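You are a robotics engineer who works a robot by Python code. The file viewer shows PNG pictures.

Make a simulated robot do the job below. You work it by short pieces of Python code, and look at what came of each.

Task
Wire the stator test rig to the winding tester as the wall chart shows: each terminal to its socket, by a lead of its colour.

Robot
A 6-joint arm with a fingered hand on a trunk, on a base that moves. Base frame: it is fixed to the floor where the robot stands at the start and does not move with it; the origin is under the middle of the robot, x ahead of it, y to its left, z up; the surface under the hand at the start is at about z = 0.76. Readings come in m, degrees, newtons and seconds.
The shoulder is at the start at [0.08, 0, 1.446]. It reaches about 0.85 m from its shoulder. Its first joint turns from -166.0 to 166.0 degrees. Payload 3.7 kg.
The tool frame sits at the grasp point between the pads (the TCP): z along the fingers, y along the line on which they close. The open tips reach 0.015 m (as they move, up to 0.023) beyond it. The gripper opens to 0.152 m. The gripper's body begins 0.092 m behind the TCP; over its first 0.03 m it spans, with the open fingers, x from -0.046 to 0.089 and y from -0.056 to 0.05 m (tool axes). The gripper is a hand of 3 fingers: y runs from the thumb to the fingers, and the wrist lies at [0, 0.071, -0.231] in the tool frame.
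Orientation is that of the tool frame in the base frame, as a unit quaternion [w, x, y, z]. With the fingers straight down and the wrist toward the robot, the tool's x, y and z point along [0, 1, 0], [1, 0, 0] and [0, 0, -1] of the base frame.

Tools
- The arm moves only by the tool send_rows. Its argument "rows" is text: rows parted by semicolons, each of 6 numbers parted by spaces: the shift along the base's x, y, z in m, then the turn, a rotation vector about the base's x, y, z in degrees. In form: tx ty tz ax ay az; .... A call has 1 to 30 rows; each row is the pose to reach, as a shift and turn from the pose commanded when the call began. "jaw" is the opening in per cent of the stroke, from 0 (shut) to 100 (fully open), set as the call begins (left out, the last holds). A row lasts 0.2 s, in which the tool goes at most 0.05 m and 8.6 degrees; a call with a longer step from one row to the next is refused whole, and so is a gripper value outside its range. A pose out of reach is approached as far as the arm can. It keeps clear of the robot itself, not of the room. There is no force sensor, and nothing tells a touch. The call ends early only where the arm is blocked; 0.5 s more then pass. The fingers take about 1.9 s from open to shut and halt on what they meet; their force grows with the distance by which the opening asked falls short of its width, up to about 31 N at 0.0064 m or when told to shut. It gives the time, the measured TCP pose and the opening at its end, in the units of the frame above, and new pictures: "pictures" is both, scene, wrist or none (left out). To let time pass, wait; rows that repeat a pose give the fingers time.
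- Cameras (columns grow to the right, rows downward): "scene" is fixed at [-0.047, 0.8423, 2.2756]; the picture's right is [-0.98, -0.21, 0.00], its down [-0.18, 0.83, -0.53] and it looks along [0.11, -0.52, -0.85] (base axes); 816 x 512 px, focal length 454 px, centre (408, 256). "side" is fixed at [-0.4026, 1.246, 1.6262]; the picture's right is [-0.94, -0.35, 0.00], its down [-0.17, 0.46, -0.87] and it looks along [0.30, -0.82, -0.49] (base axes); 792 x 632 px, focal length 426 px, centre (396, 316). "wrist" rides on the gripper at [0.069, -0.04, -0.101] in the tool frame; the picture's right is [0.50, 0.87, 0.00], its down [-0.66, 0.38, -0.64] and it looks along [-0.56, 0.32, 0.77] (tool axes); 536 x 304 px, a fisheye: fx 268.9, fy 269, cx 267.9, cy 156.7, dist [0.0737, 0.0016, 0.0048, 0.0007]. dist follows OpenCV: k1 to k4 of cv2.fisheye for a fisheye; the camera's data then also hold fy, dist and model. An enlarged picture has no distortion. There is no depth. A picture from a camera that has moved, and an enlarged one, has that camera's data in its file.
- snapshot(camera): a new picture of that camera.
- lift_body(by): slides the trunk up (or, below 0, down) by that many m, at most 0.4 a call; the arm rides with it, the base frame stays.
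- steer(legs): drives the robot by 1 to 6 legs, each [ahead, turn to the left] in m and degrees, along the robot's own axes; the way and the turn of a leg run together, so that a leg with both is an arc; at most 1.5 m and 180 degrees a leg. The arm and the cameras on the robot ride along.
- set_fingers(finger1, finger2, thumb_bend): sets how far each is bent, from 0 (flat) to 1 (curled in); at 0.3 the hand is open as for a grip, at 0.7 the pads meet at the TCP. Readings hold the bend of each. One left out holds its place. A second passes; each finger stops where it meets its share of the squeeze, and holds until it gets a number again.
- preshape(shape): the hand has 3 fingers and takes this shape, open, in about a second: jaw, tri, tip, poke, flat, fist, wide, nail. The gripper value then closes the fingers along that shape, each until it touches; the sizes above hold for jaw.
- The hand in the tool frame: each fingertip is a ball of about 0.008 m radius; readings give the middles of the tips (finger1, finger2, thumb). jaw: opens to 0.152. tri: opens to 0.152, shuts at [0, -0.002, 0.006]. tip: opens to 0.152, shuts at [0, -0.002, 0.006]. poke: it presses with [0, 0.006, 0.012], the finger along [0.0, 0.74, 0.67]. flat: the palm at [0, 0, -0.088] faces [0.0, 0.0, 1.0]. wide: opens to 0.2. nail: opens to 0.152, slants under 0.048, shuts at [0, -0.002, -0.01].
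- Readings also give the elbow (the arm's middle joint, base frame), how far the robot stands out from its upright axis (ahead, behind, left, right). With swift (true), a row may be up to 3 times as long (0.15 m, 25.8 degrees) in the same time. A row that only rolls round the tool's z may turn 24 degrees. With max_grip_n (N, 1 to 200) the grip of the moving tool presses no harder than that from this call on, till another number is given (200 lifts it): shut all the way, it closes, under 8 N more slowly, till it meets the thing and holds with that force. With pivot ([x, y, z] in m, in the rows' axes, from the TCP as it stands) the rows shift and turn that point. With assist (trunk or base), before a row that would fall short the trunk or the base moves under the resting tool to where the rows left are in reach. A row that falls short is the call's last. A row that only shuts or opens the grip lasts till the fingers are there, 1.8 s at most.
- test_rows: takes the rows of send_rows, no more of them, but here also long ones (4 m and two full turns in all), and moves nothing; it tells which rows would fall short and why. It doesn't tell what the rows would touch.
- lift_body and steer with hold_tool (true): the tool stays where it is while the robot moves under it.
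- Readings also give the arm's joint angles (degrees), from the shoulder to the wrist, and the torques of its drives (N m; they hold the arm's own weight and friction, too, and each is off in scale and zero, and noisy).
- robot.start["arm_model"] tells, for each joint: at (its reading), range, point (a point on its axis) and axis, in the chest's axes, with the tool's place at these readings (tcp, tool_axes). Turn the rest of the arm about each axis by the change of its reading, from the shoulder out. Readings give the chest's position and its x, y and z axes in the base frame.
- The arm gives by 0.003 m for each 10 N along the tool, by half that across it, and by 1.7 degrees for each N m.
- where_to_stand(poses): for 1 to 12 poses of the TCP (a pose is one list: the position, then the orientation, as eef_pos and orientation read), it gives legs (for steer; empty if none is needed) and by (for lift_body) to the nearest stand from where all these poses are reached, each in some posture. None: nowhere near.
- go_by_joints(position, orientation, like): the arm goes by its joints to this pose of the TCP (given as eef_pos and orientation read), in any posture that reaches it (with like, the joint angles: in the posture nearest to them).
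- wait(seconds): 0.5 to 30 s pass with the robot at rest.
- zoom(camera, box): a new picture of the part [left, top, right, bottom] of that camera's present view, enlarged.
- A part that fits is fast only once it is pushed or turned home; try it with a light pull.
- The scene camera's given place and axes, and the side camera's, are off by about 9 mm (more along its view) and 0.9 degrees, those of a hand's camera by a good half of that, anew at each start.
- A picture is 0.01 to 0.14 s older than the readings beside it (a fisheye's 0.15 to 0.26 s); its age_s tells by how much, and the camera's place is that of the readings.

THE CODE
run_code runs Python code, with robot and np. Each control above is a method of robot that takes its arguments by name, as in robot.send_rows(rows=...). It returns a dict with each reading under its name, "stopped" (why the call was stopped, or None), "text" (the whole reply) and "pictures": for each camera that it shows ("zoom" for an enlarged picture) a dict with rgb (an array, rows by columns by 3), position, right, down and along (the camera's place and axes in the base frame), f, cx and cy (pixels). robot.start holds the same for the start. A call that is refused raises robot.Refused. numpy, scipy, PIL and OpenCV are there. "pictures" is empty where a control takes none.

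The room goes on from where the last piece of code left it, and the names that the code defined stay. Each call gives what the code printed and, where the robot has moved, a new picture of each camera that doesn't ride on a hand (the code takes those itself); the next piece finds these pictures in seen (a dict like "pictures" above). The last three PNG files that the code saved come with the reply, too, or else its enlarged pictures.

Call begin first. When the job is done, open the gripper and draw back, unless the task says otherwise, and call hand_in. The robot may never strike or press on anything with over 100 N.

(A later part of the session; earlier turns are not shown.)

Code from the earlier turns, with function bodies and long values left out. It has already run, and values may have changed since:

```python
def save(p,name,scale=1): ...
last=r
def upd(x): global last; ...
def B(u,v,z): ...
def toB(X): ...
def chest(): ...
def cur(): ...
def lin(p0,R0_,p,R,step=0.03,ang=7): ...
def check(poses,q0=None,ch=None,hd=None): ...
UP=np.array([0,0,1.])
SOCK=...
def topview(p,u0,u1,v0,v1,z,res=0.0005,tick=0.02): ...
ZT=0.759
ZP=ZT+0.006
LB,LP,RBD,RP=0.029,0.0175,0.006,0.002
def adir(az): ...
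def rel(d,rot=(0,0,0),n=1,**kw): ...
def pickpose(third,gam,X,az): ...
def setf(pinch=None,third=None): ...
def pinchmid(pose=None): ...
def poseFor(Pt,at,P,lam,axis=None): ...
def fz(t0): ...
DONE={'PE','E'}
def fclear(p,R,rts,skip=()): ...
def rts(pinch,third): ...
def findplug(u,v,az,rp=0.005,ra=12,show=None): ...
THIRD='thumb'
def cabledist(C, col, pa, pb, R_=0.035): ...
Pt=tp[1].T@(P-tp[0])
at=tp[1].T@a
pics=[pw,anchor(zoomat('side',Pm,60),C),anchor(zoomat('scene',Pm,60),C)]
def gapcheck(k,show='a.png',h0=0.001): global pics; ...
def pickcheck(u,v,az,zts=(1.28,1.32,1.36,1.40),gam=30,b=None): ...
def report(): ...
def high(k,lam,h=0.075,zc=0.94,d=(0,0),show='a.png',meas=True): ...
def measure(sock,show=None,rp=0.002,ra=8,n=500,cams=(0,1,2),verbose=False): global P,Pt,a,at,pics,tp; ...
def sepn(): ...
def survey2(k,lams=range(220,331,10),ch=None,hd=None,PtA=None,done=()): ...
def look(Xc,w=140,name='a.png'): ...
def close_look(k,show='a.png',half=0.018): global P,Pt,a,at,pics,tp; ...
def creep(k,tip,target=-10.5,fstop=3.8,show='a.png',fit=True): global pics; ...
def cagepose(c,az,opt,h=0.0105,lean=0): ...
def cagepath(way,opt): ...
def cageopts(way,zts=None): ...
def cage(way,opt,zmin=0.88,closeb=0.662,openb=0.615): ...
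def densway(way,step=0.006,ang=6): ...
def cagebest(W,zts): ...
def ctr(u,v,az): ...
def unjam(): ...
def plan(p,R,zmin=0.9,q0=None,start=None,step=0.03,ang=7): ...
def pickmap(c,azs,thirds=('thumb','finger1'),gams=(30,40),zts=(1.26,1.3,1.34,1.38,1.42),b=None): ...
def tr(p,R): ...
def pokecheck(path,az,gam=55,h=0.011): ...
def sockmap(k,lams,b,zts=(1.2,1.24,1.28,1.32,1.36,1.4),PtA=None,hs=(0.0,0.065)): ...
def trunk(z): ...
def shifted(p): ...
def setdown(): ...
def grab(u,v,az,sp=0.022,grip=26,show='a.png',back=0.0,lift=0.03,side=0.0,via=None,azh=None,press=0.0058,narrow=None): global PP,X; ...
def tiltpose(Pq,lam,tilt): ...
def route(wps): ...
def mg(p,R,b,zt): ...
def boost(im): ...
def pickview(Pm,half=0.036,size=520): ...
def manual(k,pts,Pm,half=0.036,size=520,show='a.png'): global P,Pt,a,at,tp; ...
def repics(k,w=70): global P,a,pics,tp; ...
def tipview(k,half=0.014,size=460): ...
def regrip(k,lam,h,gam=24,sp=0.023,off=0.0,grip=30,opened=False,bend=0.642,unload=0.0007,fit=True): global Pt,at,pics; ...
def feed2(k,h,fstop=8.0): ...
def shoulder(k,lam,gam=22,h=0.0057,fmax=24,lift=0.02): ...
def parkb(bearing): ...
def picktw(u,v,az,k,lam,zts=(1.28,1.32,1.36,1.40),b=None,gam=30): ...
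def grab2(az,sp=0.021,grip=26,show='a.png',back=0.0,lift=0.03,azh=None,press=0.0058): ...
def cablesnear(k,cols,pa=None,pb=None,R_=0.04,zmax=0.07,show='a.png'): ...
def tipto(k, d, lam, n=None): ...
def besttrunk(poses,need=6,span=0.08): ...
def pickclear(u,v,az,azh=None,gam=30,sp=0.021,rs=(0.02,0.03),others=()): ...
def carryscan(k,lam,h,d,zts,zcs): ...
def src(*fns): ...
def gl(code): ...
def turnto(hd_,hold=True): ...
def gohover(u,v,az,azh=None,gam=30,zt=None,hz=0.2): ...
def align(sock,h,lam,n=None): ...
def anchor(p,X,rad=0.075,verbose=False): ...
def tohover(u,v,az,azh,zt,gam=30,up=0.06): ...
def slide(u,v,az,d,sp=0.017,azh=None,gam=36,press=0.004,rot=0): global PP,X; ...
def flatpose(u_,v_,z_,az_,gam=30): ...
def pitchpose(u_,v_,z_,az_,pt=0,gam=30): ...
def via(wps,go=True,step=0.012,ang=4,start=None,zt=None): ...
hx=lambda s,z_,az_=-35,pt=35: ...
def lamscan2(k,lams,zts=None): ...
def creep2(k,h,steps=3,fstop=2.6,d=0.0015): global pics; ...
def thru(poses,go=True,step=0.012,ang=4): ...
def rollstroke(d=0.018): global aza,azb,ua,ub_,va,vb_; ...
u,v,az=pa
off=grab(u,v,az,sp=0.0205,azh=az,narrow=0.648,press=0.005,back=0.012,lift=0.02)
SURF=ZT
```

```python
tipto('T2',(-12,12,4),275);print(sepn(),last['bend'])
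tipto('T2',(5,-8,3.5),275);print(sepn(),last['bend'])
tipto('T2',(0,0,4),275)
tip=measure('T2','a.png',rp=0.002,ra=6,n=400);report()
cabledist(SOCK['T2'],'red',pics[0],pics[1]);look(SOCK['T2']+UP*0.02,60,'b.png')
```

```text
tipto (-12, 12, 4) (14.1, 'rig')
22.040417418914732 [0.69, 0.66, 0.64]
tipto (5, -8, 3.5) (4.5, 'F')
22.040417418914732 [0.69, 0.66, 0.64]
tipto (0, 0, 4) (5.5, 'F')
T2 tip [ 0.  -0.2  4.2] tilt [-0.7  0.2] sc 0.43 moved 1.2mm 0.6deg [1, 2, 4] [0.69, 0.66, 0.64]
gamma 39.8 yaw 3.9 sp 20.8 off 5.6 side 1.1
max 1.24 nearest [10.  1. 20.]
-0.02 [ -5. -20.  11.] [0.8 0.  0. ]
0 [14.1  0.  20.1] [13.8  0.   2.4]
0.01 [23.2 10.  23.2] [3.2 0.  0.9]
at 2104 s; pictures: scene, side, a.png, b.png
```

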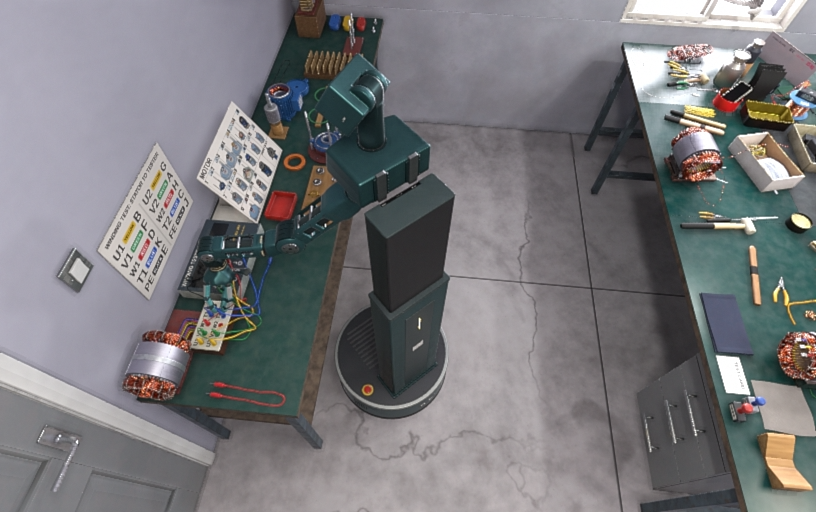

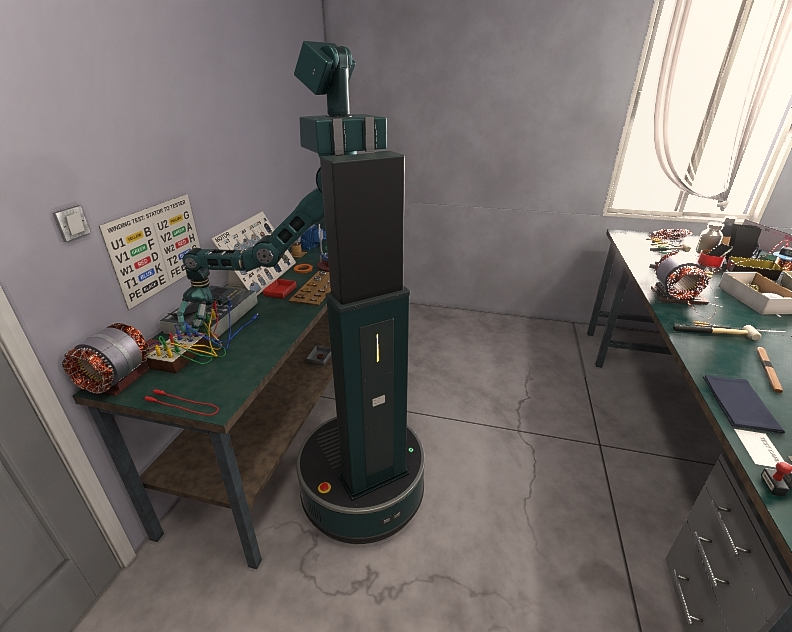

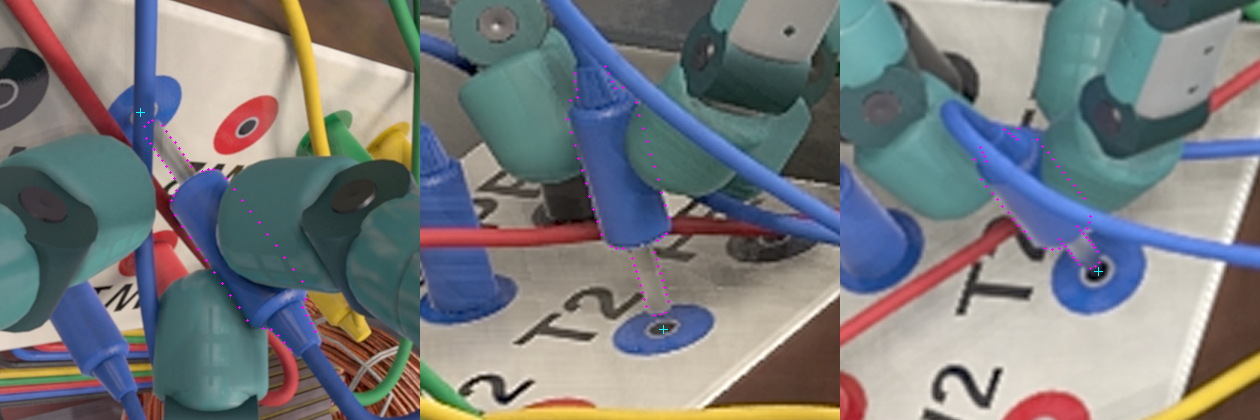

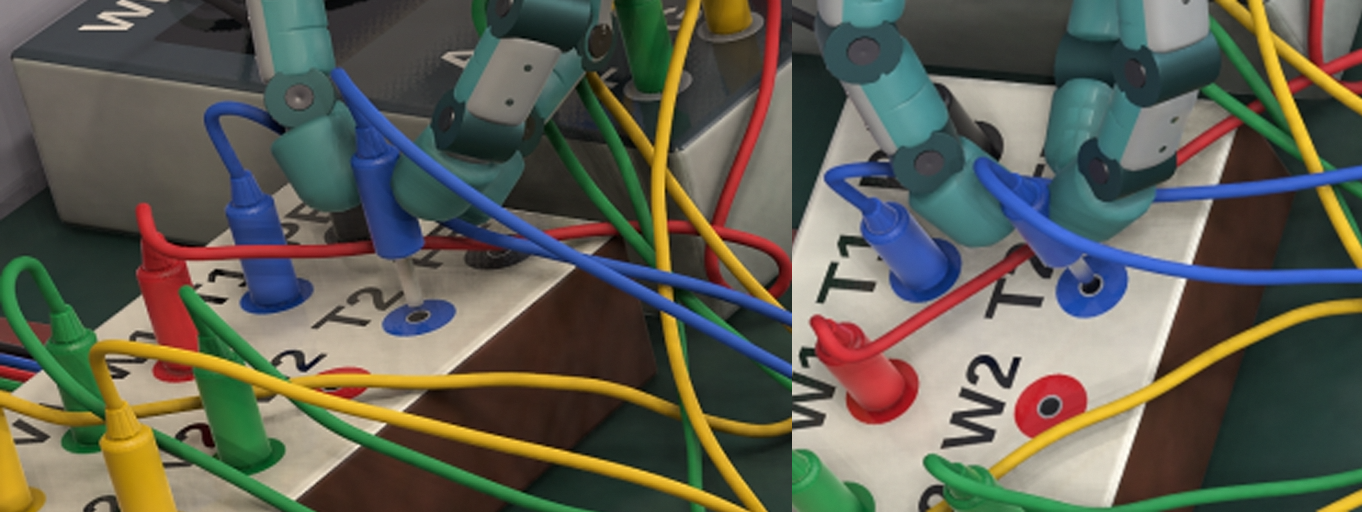

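```python
lamscan2('T2',(265,270,275))
tip=close_look('T2')
```

```text
265 (6.9, 'rig') (6.0, 'rig') [[27, 23]]
270 (6.9, 'rig') (6.0, 'rig') [[29, 25]]
275 (6.7, 'F') (6.0, 'rig') [[29, 27]]
T2 close tip [-0.1 -0.2  4.3] tilt [-0.6  0.5] sc 0.42
at 2105 s; pictures: scene, side, a.png
```

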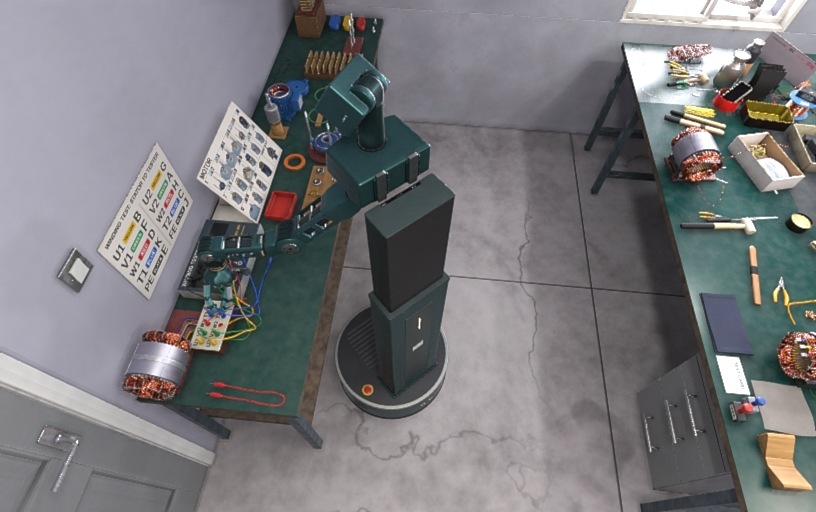

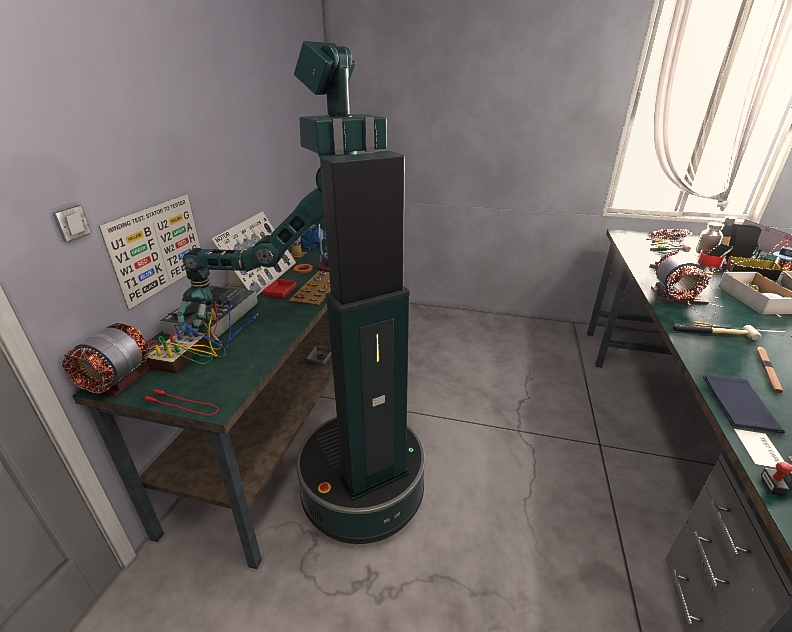

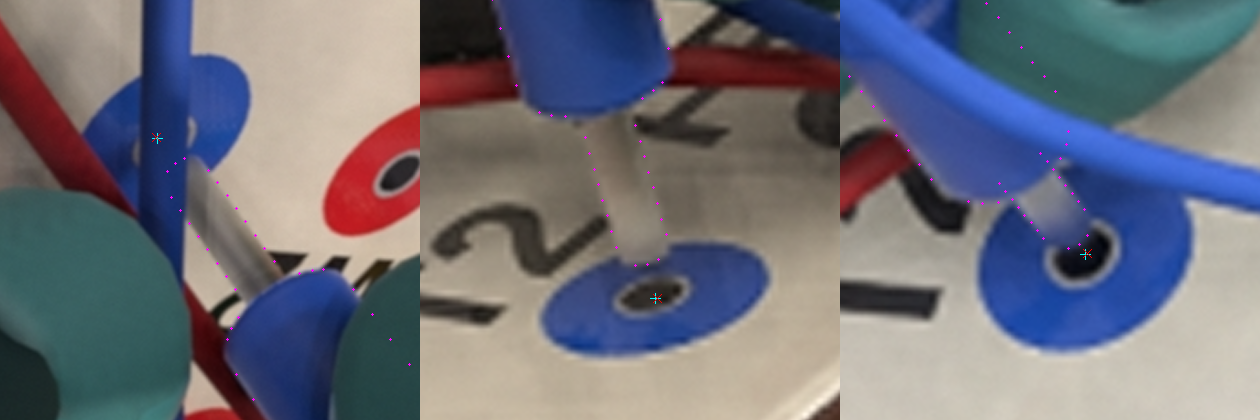

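```python
h=creep('T2',np.array([0.0,-0.4,4.2]),target=-5.5,fstop=3.2)
```

```text
creep ['-0.2/1.2N/22.0', '-2.3/0.9N/22.0', '-4.0/2.0N/22.0', '-4.4/2.7N/22.0', '-5.9/5.8N/22.0']
gap 12.5 [-1.6 -0.5] 0.38
at 2109 s; pictures: scene, side, a.png
```

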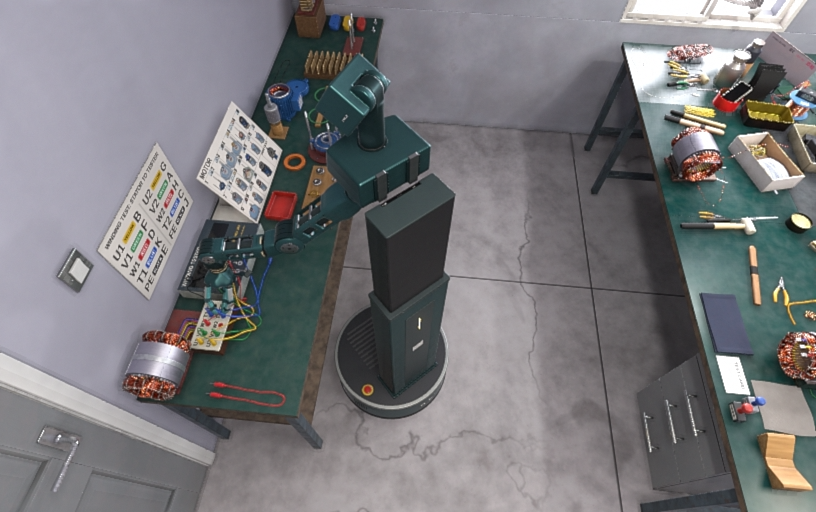

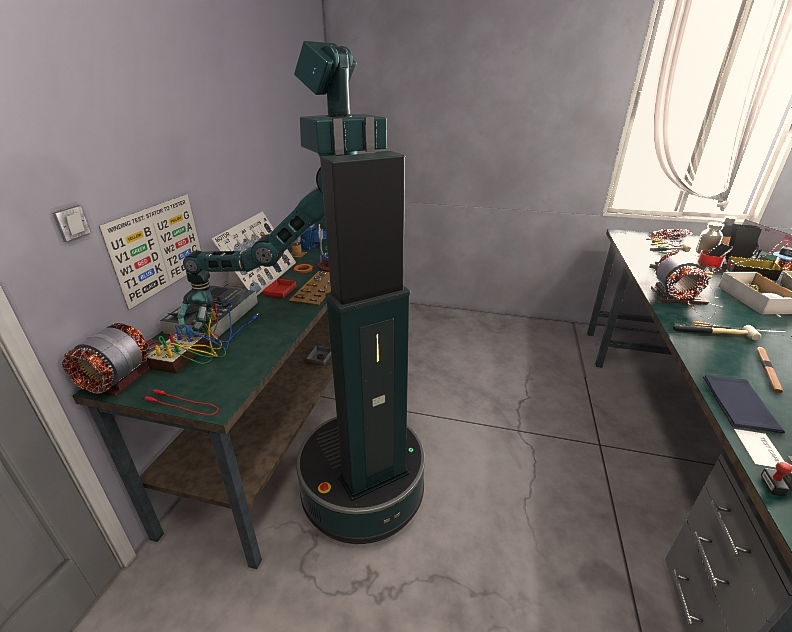

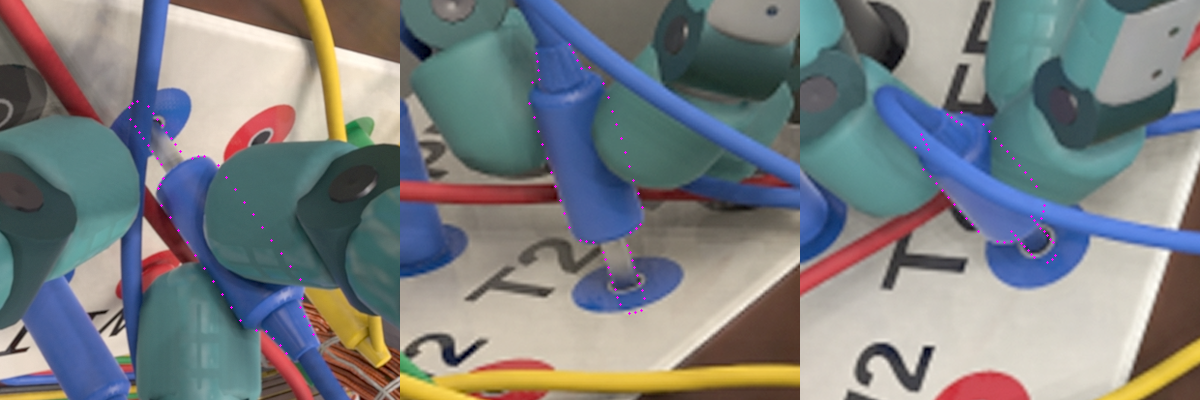

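```python
h=regrip('T2',272,h,gam=26,sp=0.023);print(h,sepn())
```

```text
gap 12.5 [-1.3 -1.7] 0.45
trunk 1.324 [-56.8, 39.1, 0.0, 54.7, -0.5, -90.6, -81.9]
clear (8.3, 'T1') (5.9, 'rig') 16.9
goanch [-0.4 -0.7  1.2] 1
[0.66, 0.67, 0.64] sep 22.4
0.012463683334638105 22.44125664930554
at 2119 s; pictures: scene, side, b.png
```

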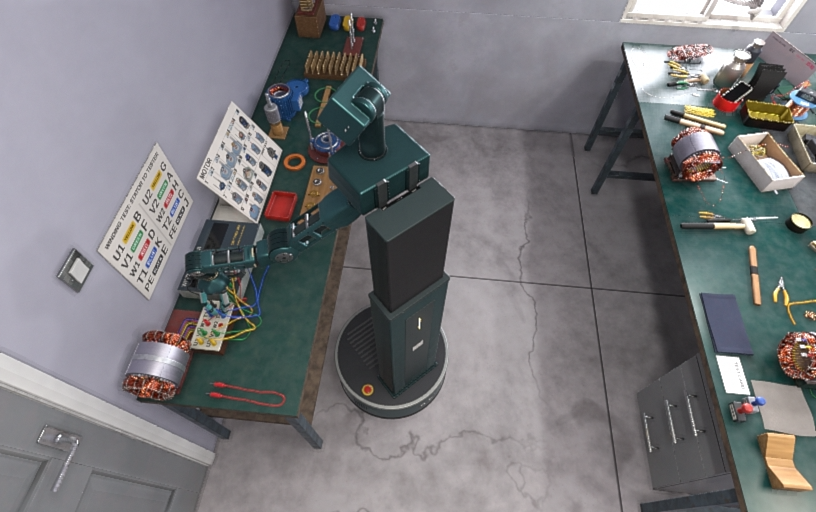

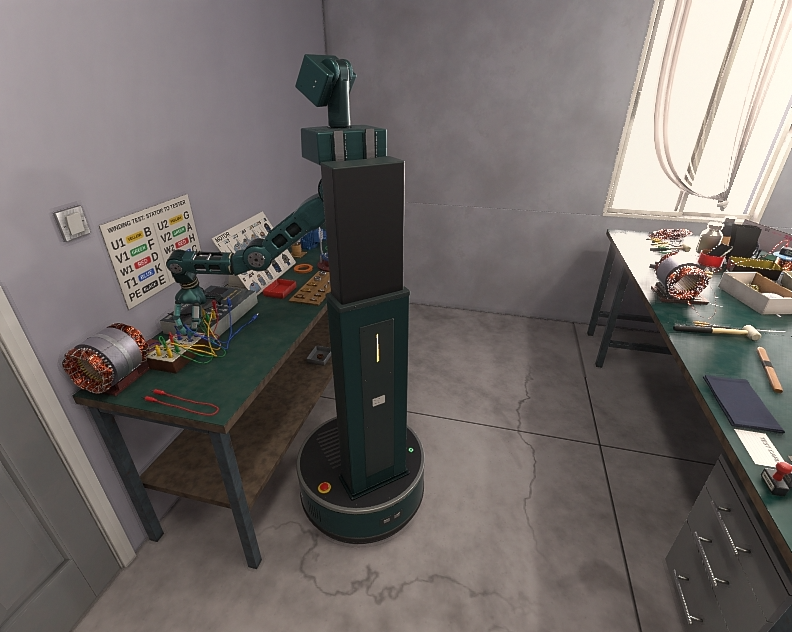

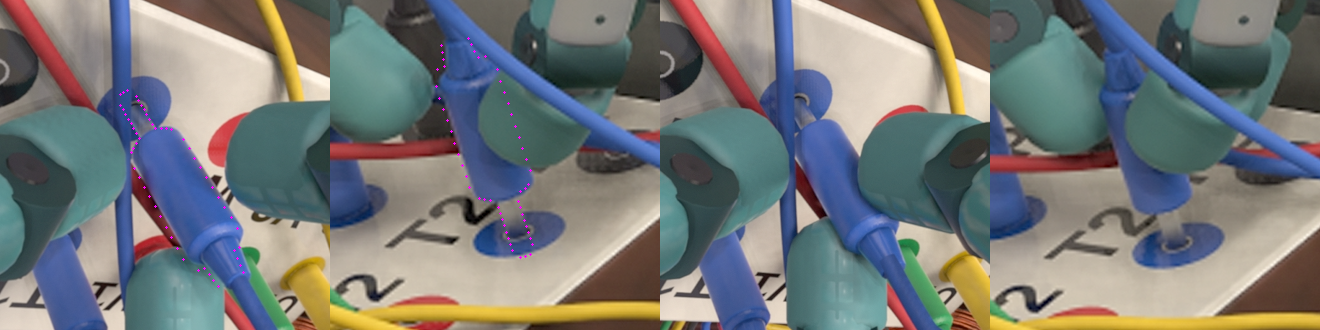

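```python
h=feed2('T2',h);print(h);g=gapcheck('T2',h0=h)
cabledist(SOCK['T2'],'red',pics[0],pics[1])
```

```text
feed ['-2.2/1.2N/23.2', '-5.2/0.1N/23.2', '-7.0/2.6N/23.2', '-8.0/6.3N/23.2']
0.004425967854643005
T2 gap 5.4 [ 0.3 -1.7] 0.29
max 1.34 nearest [ 9.  1. 16.]
at 2123 s; pictures: scene, side, a.png
```

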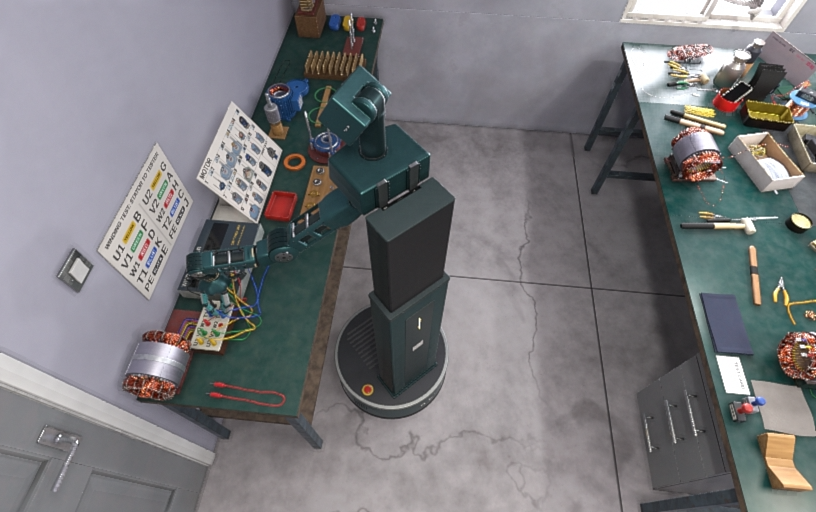

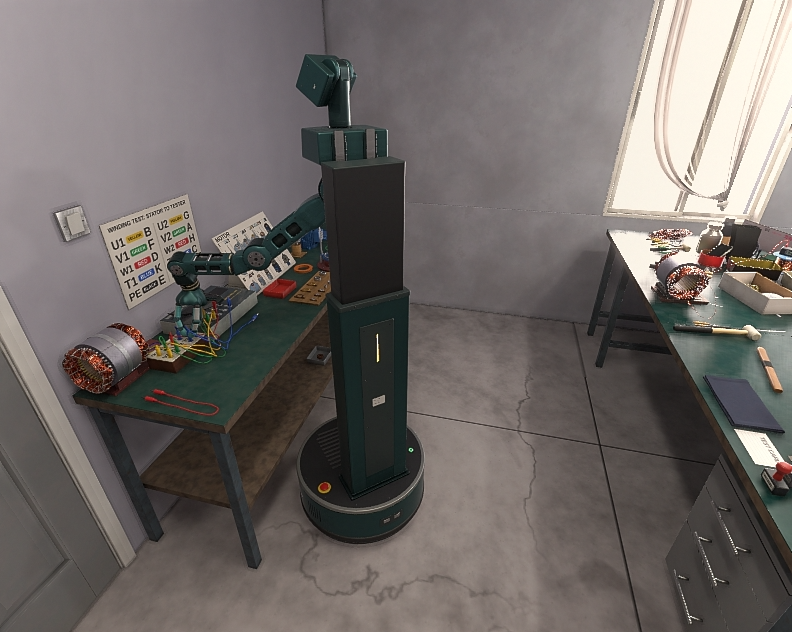

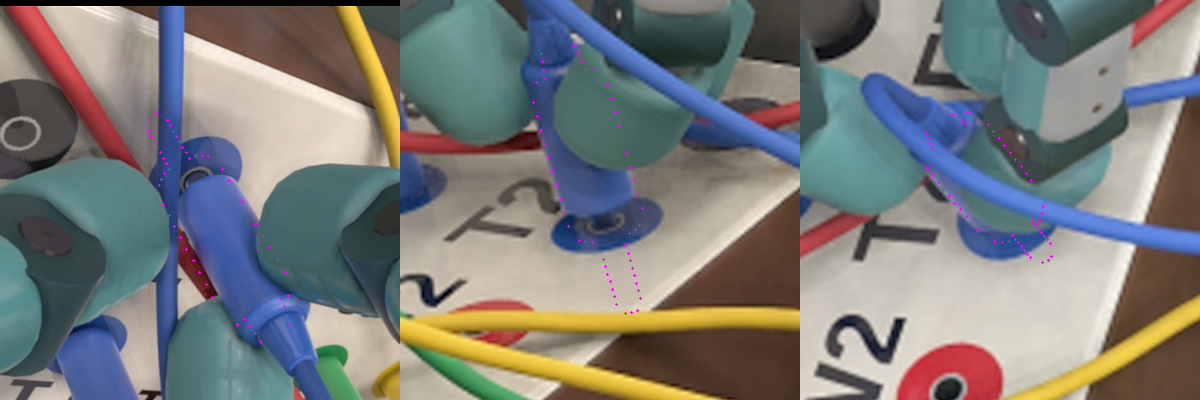

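```python
r=shoulder('T2',268)
```

```text
clear (9.6, 'T1') (13.4, 'T1') 15.7
goanch [ 0.1 -0.   0.3] 2
[0.7, 0.7, 0.64] sep 16.2
3:8N/1.4/-1.3/16.4 6:8N/-1.8/-0.8/15.1 9:12N/-3.1/-1.2/14.9 12:15N/-6.2/-0.6/16.5 15:21N/-5.8/-1.2/13.7 18:26N/-5.8/-0.8/15.8 21:31N/-7.3/-1.0/16.7
drop 5.7, unloaded F 10.2 z -5.1 [[0.0075, 0.0042, 0.0052], [-0.0074, 0.004, 0.0048], [0.0002, -0.0203, 0.007]]
T2 gap 0.3 [0.5 0.2] 0.33
at 2142 s; pictures: scene, side, b.png, a.png
```

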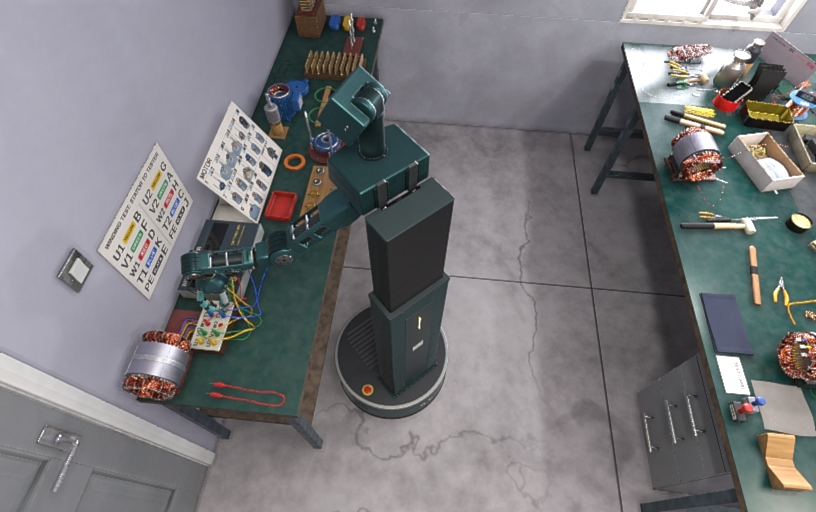

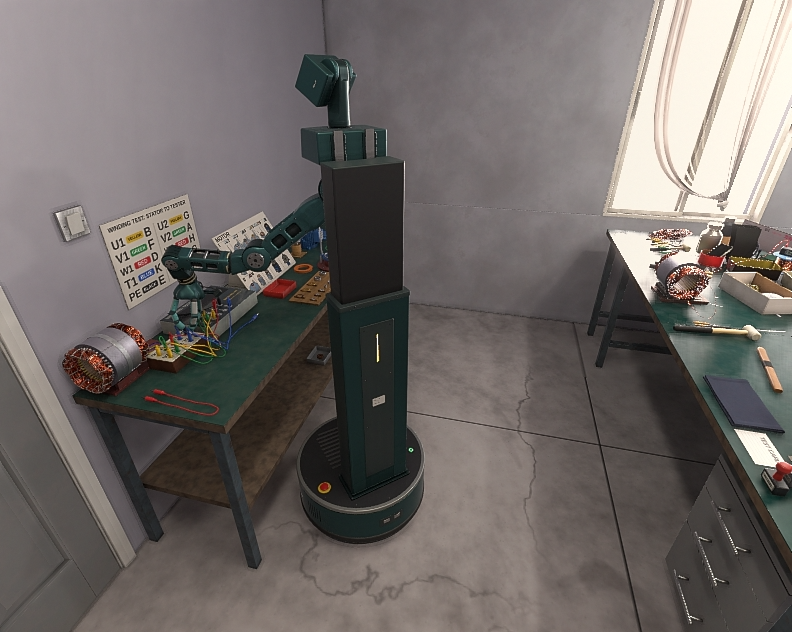

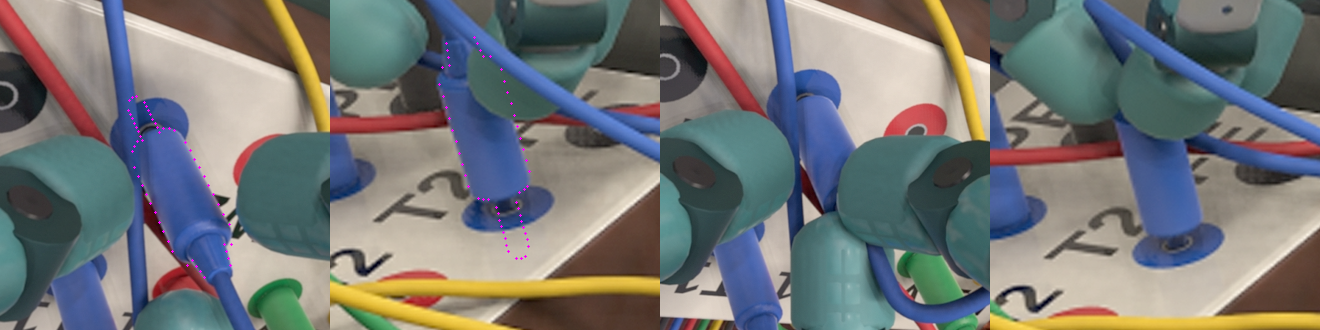

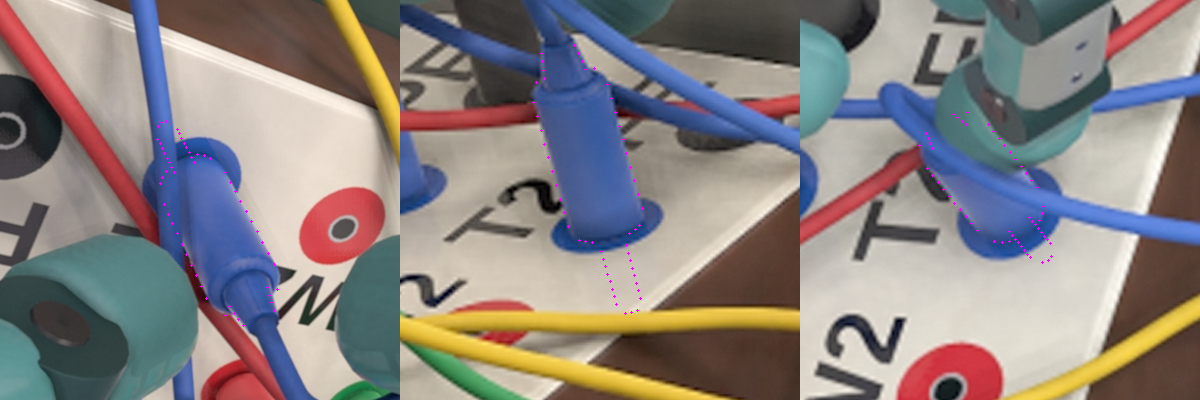

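```python
DONE.add('T2')
upd(robot.lift_body(by=0.08));upd(robot.wait(seconds=0.5))
look(B(0.72,0.2,0.85),90,'c.png')
parkb(-25)
s1,s2=look(B(0.68,0.10,0.78),150,'a.png')
save(topview(s2,0.50,0.80,-0.14,0.34,ZP),'b.png')
```

```text
at 2147 s; pictures: scene, side, c.png, a.png, b.png
```

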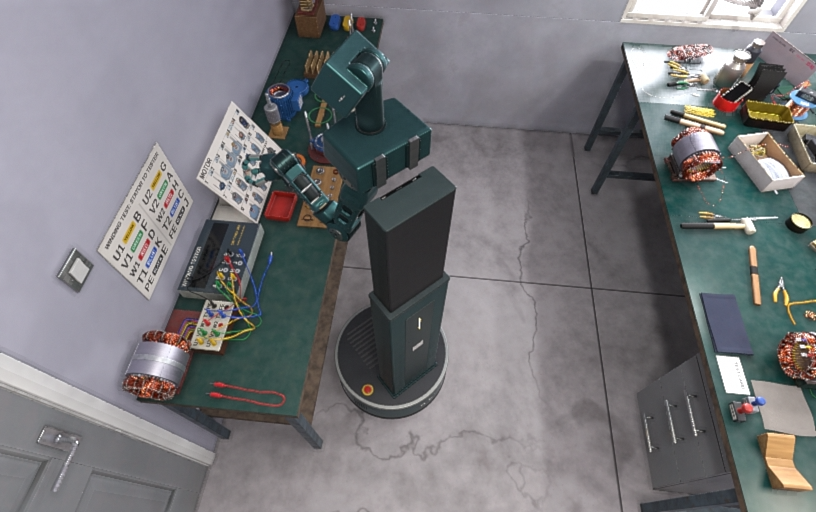

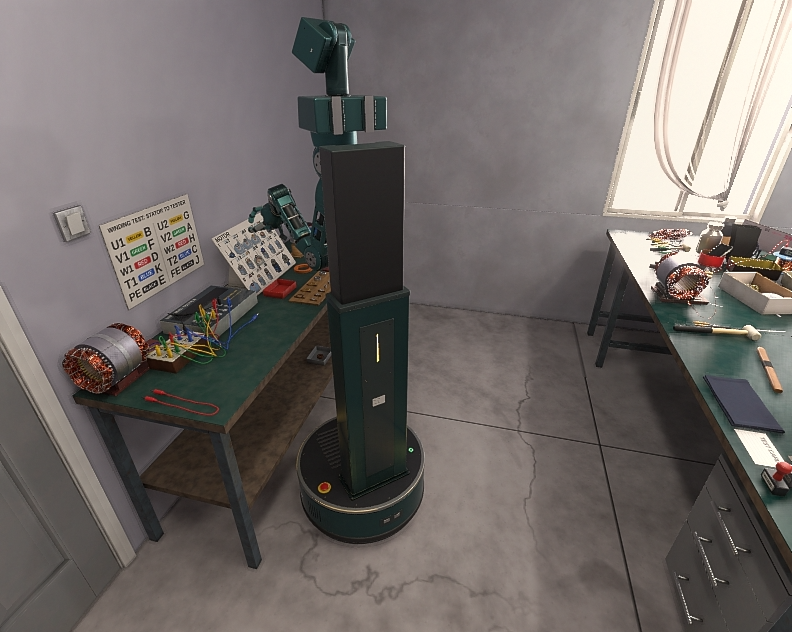

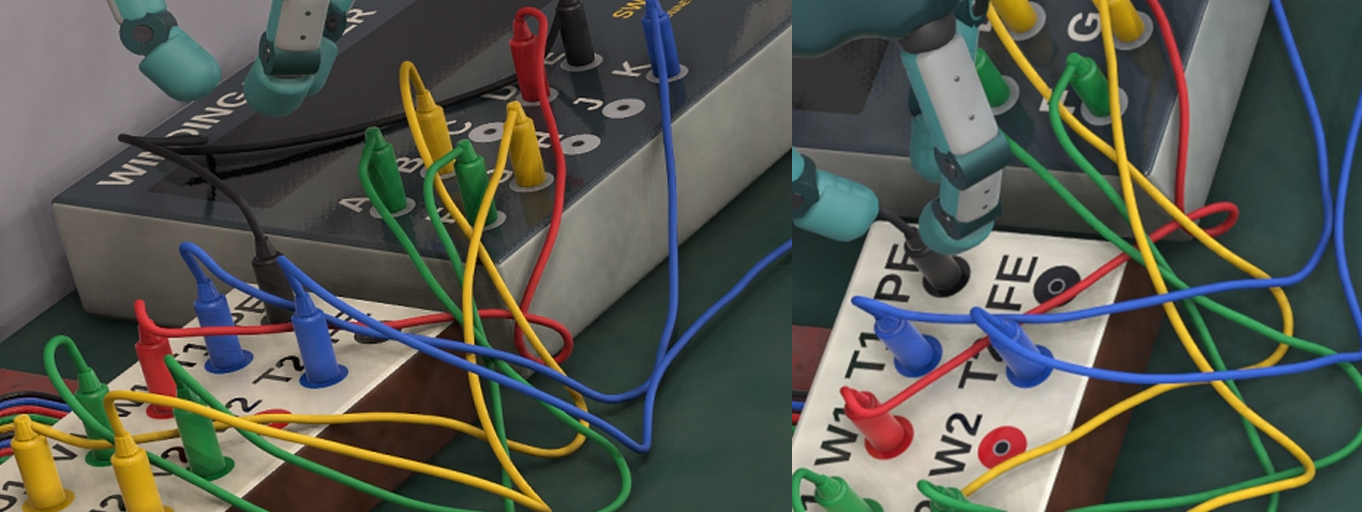

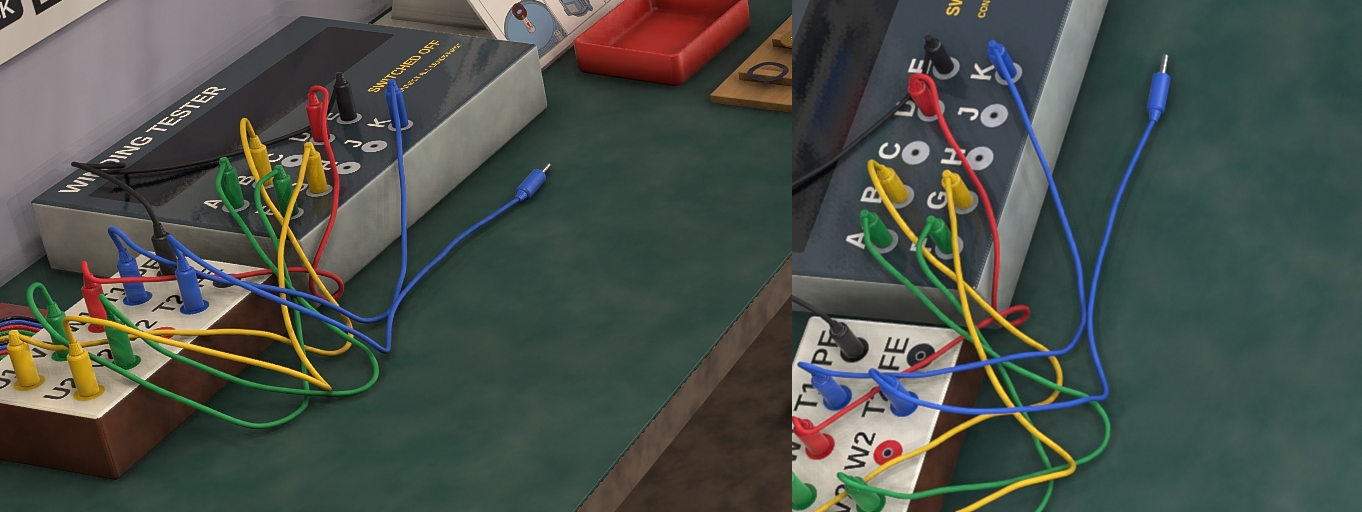

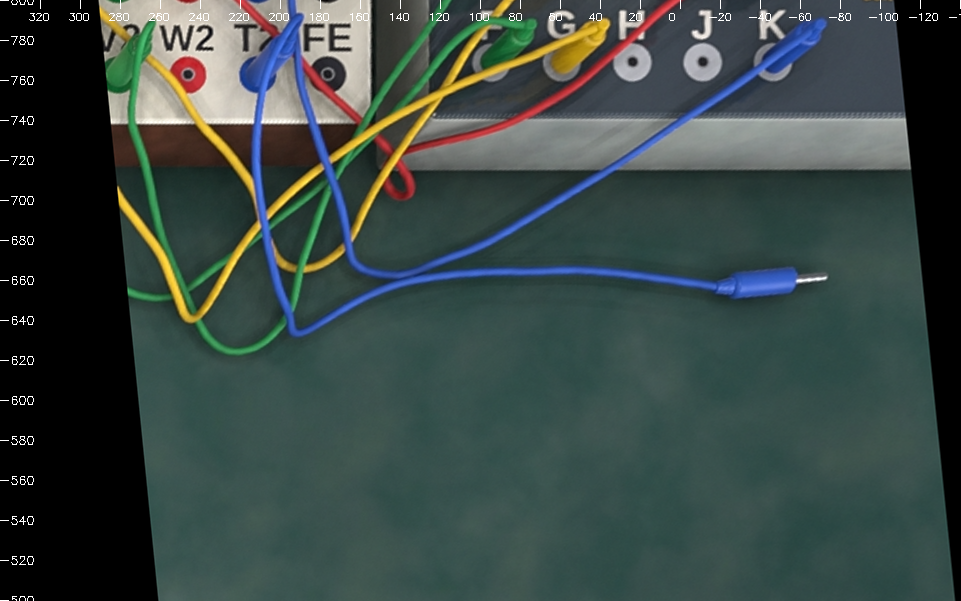

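```python
pl=findplug(0.6605,-0.056,-84);u,v,az=pl[:3]
for azh in (-84,-79,-74): pickclear(u,v,az,azh,rs=(0.018,0.028))
Xg=B(u,v,SURF+0.0105)-adir(az)*0.021;p,R=pickpose(THIRD,30,Xg,-78);print(fclear(p+UP*0.012,R,rts(0.018,0.028)))
pickcheck(u,v,-78,zts=(1.24,1.26))
survey2('C',range(220,246,5))
cablesnear('C',['red','yellow','black'],show='b.png')
```

```text
plug [  0.6602  -0.0553 -84.7857   0.6961]
(np.float64(0.6602384384417889), np.float64(-0.05530069856036389), np.float64(-84.78569770538677), -84, 30) [('f1', (67.2, 'tester'), [639.0, -35.0, 768.0]), ('f2', (10.8, 'tester'), [678.0, -31.0, 768.0]), ('th', (45.6, 'tester'), [660.0, -54.0, 806.0])]
(np.float64(0.6602384384417889), np.float64(-0.05530069856036389), np.float64(-84.78569770538677), -79, 30) [('f1', (67.1, 'tester'), [639.0, -36.0, 768.0]), ('f2', (15.4, 'tester'), [677.0, -29.0, 768.0]), ('th', (43.8, 'tester'), [662.0, -54.0, 806.0])]
(np.float64(0.6602384384417889), np.float64(-0.05530069856036389), np.float64(-84.78569770538677), -74, 30) [('f1', (66.9, 'tester'), [639.0, -38.0, 768.0]), ('f2', (20.3, 'tester'), [677.0, -27.0, 768.0]), ('th', (42.1, 'tester'), [664.0, -54.0, 806.0])]
(11.5, 'table')
1.24 [[([-70, 22, 0, 53, -97, -104, -77], 11, 0.027)], [([-70, 19, 0, 72, -100, -101, -93], 14, 0.061)]]
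1.26 [[([-70, 25, 0, 44, -95, -104, -70], 11, 0.027)], [([-70, 19, 0, 67, -99, -102, -88], 13, 0.061)]]
C 220 obl (2.4, 'D') (5.3, 'D') 16 14 | up (-7.3, 'B') (-2.1, 'B') - -
C 225 obl (3.3, 'K') (3.8, 'K') 12 15 | up (-5.5, 'B') (-0.8, 'B') - -
C 230 obl (-2.8, 'K') (-2.0, 'K') 7 17 | up (-3.4, 'B') (0.4, 'B') - -
C 235 obl (-7.0, 'K') (-5.5, 'K') - 20 | up (-1.2, 'B') (1.8, 'B') - -
C 240 obl (-6.7, 'K') (-5.3, 'K') - 22 | up (1.1, 'B') (3.4, 'B') - -
C 245 obl (-2.2, 'K') (-1.5, 'K') - 20 | up (-1.1, 'D') (1.8, 'D') - -
C red nearest [-13. -13.  37.] n 12282
C yellow nearest [ 9. 18.  6.] n 4780
C black nearest [ 24. -21.   4.] n 335
at 2147 s; pictures: b.png
```

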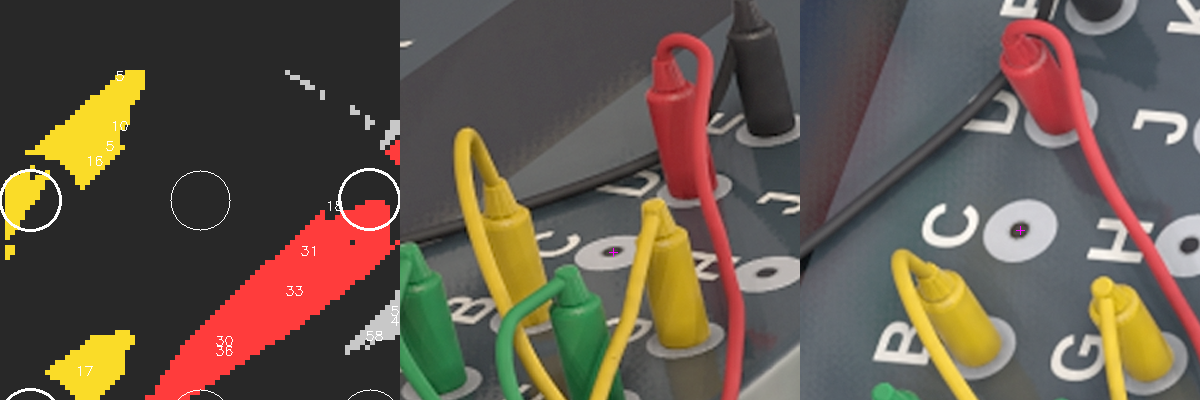

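```python
setf(0.56,0.56);setf(0.644,0.6)
tohover(u,v,az,-80,1.245,gam=29,up=0.09)
off=grab(u,v,az,sp=0.0215,azh=-80,narrow=0.648,press=0.0055);print(off)
```

```text
via [ -70.   21.    0.   73. -102. -103.  -96.] 12
hover q [-70.5, 24.1, 0.0, 53.4, -98.2, -106.1, -80.1]
wrist fit [  0.659   -0.0566 -84.3527   0.7247]
wrist fit [  0.6587  -0.0563 -84.4146   0.751 ]
at [ 1.  -1.1  1.2]
down [ 2.3  2.  -1. ] [0.66, 0.66] sep 29.6 F 7.7
closed [ 1.6  0.7 -1. ] [0.67, 0.67] sep 22.6 F 3.0
again [1.2 0.  0.2] [0.67, 0.67] sep 22.4 F -1.3
up [ 3.5 -1.   8.7] [0.67, 0.67] sep 22.4 F -7.3
[[0.0112, 0.0051, 0.0076], [-0.0111, 0.0075, 0.0078], [-0.0008, -0.0275, 0.0062]]
inhand sc 0.52 gamma 26.3 yaw 2.0 sp 21.6 off 4.3 side -0.2
4.340079521769598
at 2171 s; pictures: scene, side, a.png
```

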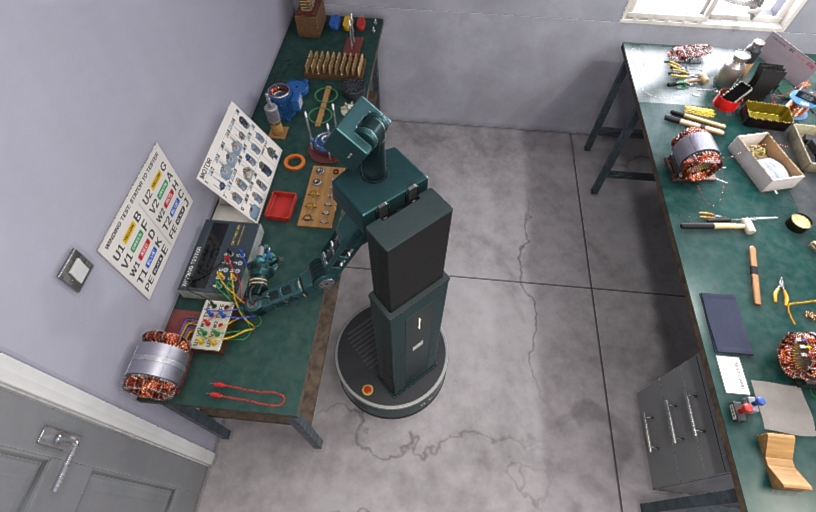

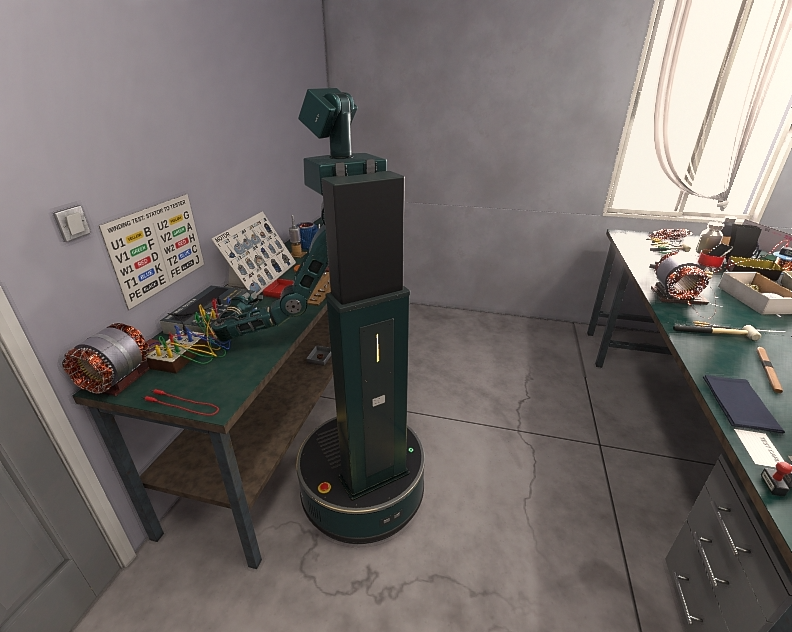

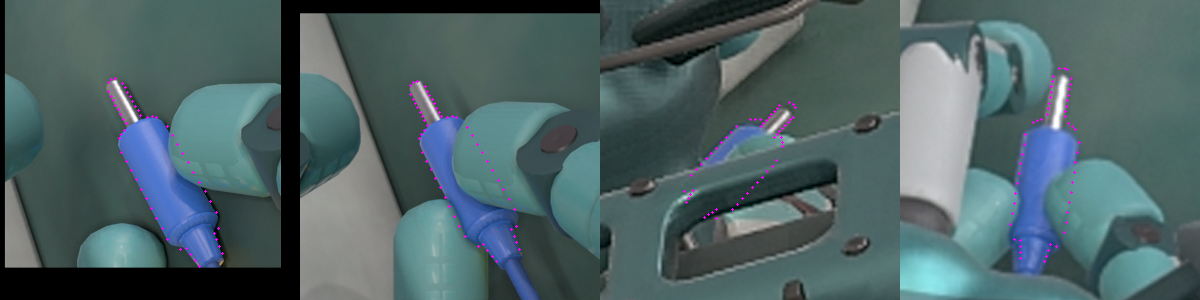

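```python
setf(None,0.64)
rel(B(-0.01,0.02,0.0),n=2)
upd(robot.lift_body(by=float(1.385-chest()[0][2])));upd(robot.wait(seconds=0.5))
carryscan('C',223,0.05,(0,0),(1.385,1.40),(0.915,0.93))
lamscan2('C',(218,223,228),[1.35,1.37,1.385])
high('C',223,h=0.048,zc=0.92,d=(0.002,0.001))
```

```text
1.385 [(0.915, np.float64(-0.5), 4), (0.93, np.float64(-1.9), 4)]
1.4 [(0.915, np.float64(1.5), 4), (0.93, np.float64(0.3), 4)]
target z 0.9123391651207483
218 (6.3, 'D') (7.3, 'D') [[10, 7], [15, 11], [19, 15]]
223 (7.3, 'D') (9.1, 'D') [[12, 8], [16, 13], [20, 16]]
228 (8.0, 'K') (7.8, 'K') [[13, 10], [18, 14], [22, 18]]
Traceback (most recent call last):
  File "code335", line 6, in <module>
    high('C',223,h=0.048,zc=0.92,d=(0.002,0.001))
    ~~~~^^^^^^^^^^^^^^^^^^^^^^^^^^^^^^^^^^^^^^^^^
  File "code129", line 3, in high
    c=plancarry(p,R,zc);fc=[fclear(p_,R_,rts(0.013,0.022)) for p_,R_ in c[3:]];print('path clear',min(fc))
  File "code63", line 19, in plancarry
    if not good: raise Exception('no carry %s'%res)
                 ^^^^^^^^^^^^^^^^^^^^^^^^^^^^^^^^^^
Exception: no carry [{'ok': np.False_, 'margin': np.float64(-0.6), 'clear': (0.1424759115777408, 'tester', 0), 'jump': 4, 'q': array([ -45.8,   39.8,    0. ,   58.7,  -11.2, -107.1,  -45. ])}, {'ok': np.False_, 'margin': np.float64(0.0), 'clear': (0.1424759115777408, 'tester', 0), 'jump': 4, 'q': array([ -45.8,   39.8,    0. ,   58.7,  -11.2, -107.1,  -45. ])}, {'ok': np.False_, 'margin': np.float64(-1.6), 'clear': (0.1424759115777408, 'tester', 0), 'jump': 4, 'q': array([ -45.8,   39.8,    0. ,   58.7,  -11.2, -107.1,  -45. ])}, {'ok': np.False_, 'margin': np.float64(-1.5), 'clear': (0.14247591037773294, 'tester', 0), 'jump': 4, 'q': array([ -45.8,   39.8,    0. ,   58.7,  -11.2, -107.1,  -45. ])}, {'ok': np.False_,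 'margin': np.float64(-0.9), 'clear': (0.14247591037773294, 'tester', 0), 'jump': 4, 'q': array([ -45.8,   39.8,    0. ,   58.7,  -11.2, -107.1,  -45. ])}, {'ok': np.False_, 'margin': np.float64(-2.5), 'clear': (0.14247591037773294, 'tester', 0), 'jump': 4, 'q': array([ -45.8,   39.8,    0. ,   58.7,  -11.2, -107.1,  -45. ])}]
at 2176 s; pictures: scene, side
```

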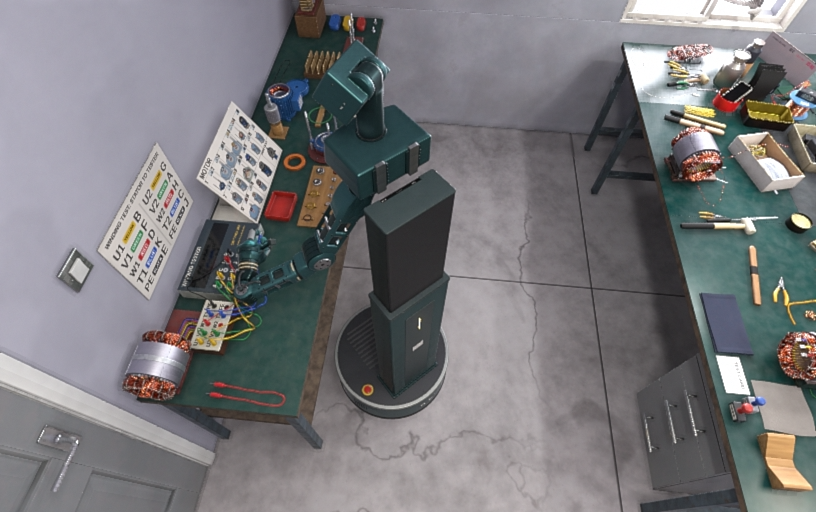

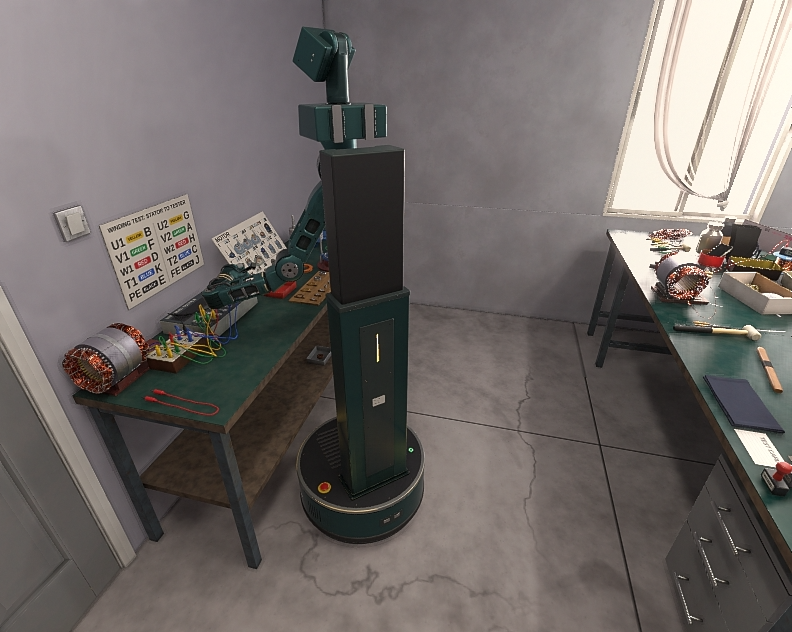

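```python
fin=poseFor(Pt,at,SOCK['C']+UP*(LP+0.046)+B(0.002,0.001,0),223)
best=None
for az_ in (-60,-75,-90):
  for pt in (-45,-65):
    for u_ in (0.73,0.76):
        mid=pitchpose(u_,0.03,0.925,az_,pt,26);cc=lin(*cur(),*mid,0.012,4)+lin(*mid,*fin,0.012,4);ck=check(cc)
        if ck['ok'] and (best is None or ck['margin']>best[0]): best=(ck['margin'],az_,pt,u_,mid,min(fclear(p_,R_,rts(0.013,0.022)) for p_,R_ in cc))
print(best[:4],best[5])
thru([best[4],fin],step=0.016,ang=5.5)
tip=measure('C','a.png',rp=0.003,ra=10,n=1000);report()
```

```text
(np.float64(8.3), -60, -45, 0.73) (31.0, 'D')
{'ok': np.True_, 'margin': np.float64(8.3), 'clear': (0.1404752271519321, 'tester', 0), 'jump': 6, 'q': array([ -45.8,   39.8,    0. ,   58.3,  -11.2, -106.7,  -44.9])} twist 63
sep 22.17340749636826 [0.67, 0.67, 0.64]
C tip [ 3.   0.3 45.8] tilt [-0.2 -2. ] sc 0.34 moved 1.5mm 2.2deg [1, 4, 3] [0.67, 0.67, 0.64]
gamma 28.0 yaw 0.7 sp 22.6 off 5.2 side 0.7
at 2182 s; pictures: scene, side, a.png
```

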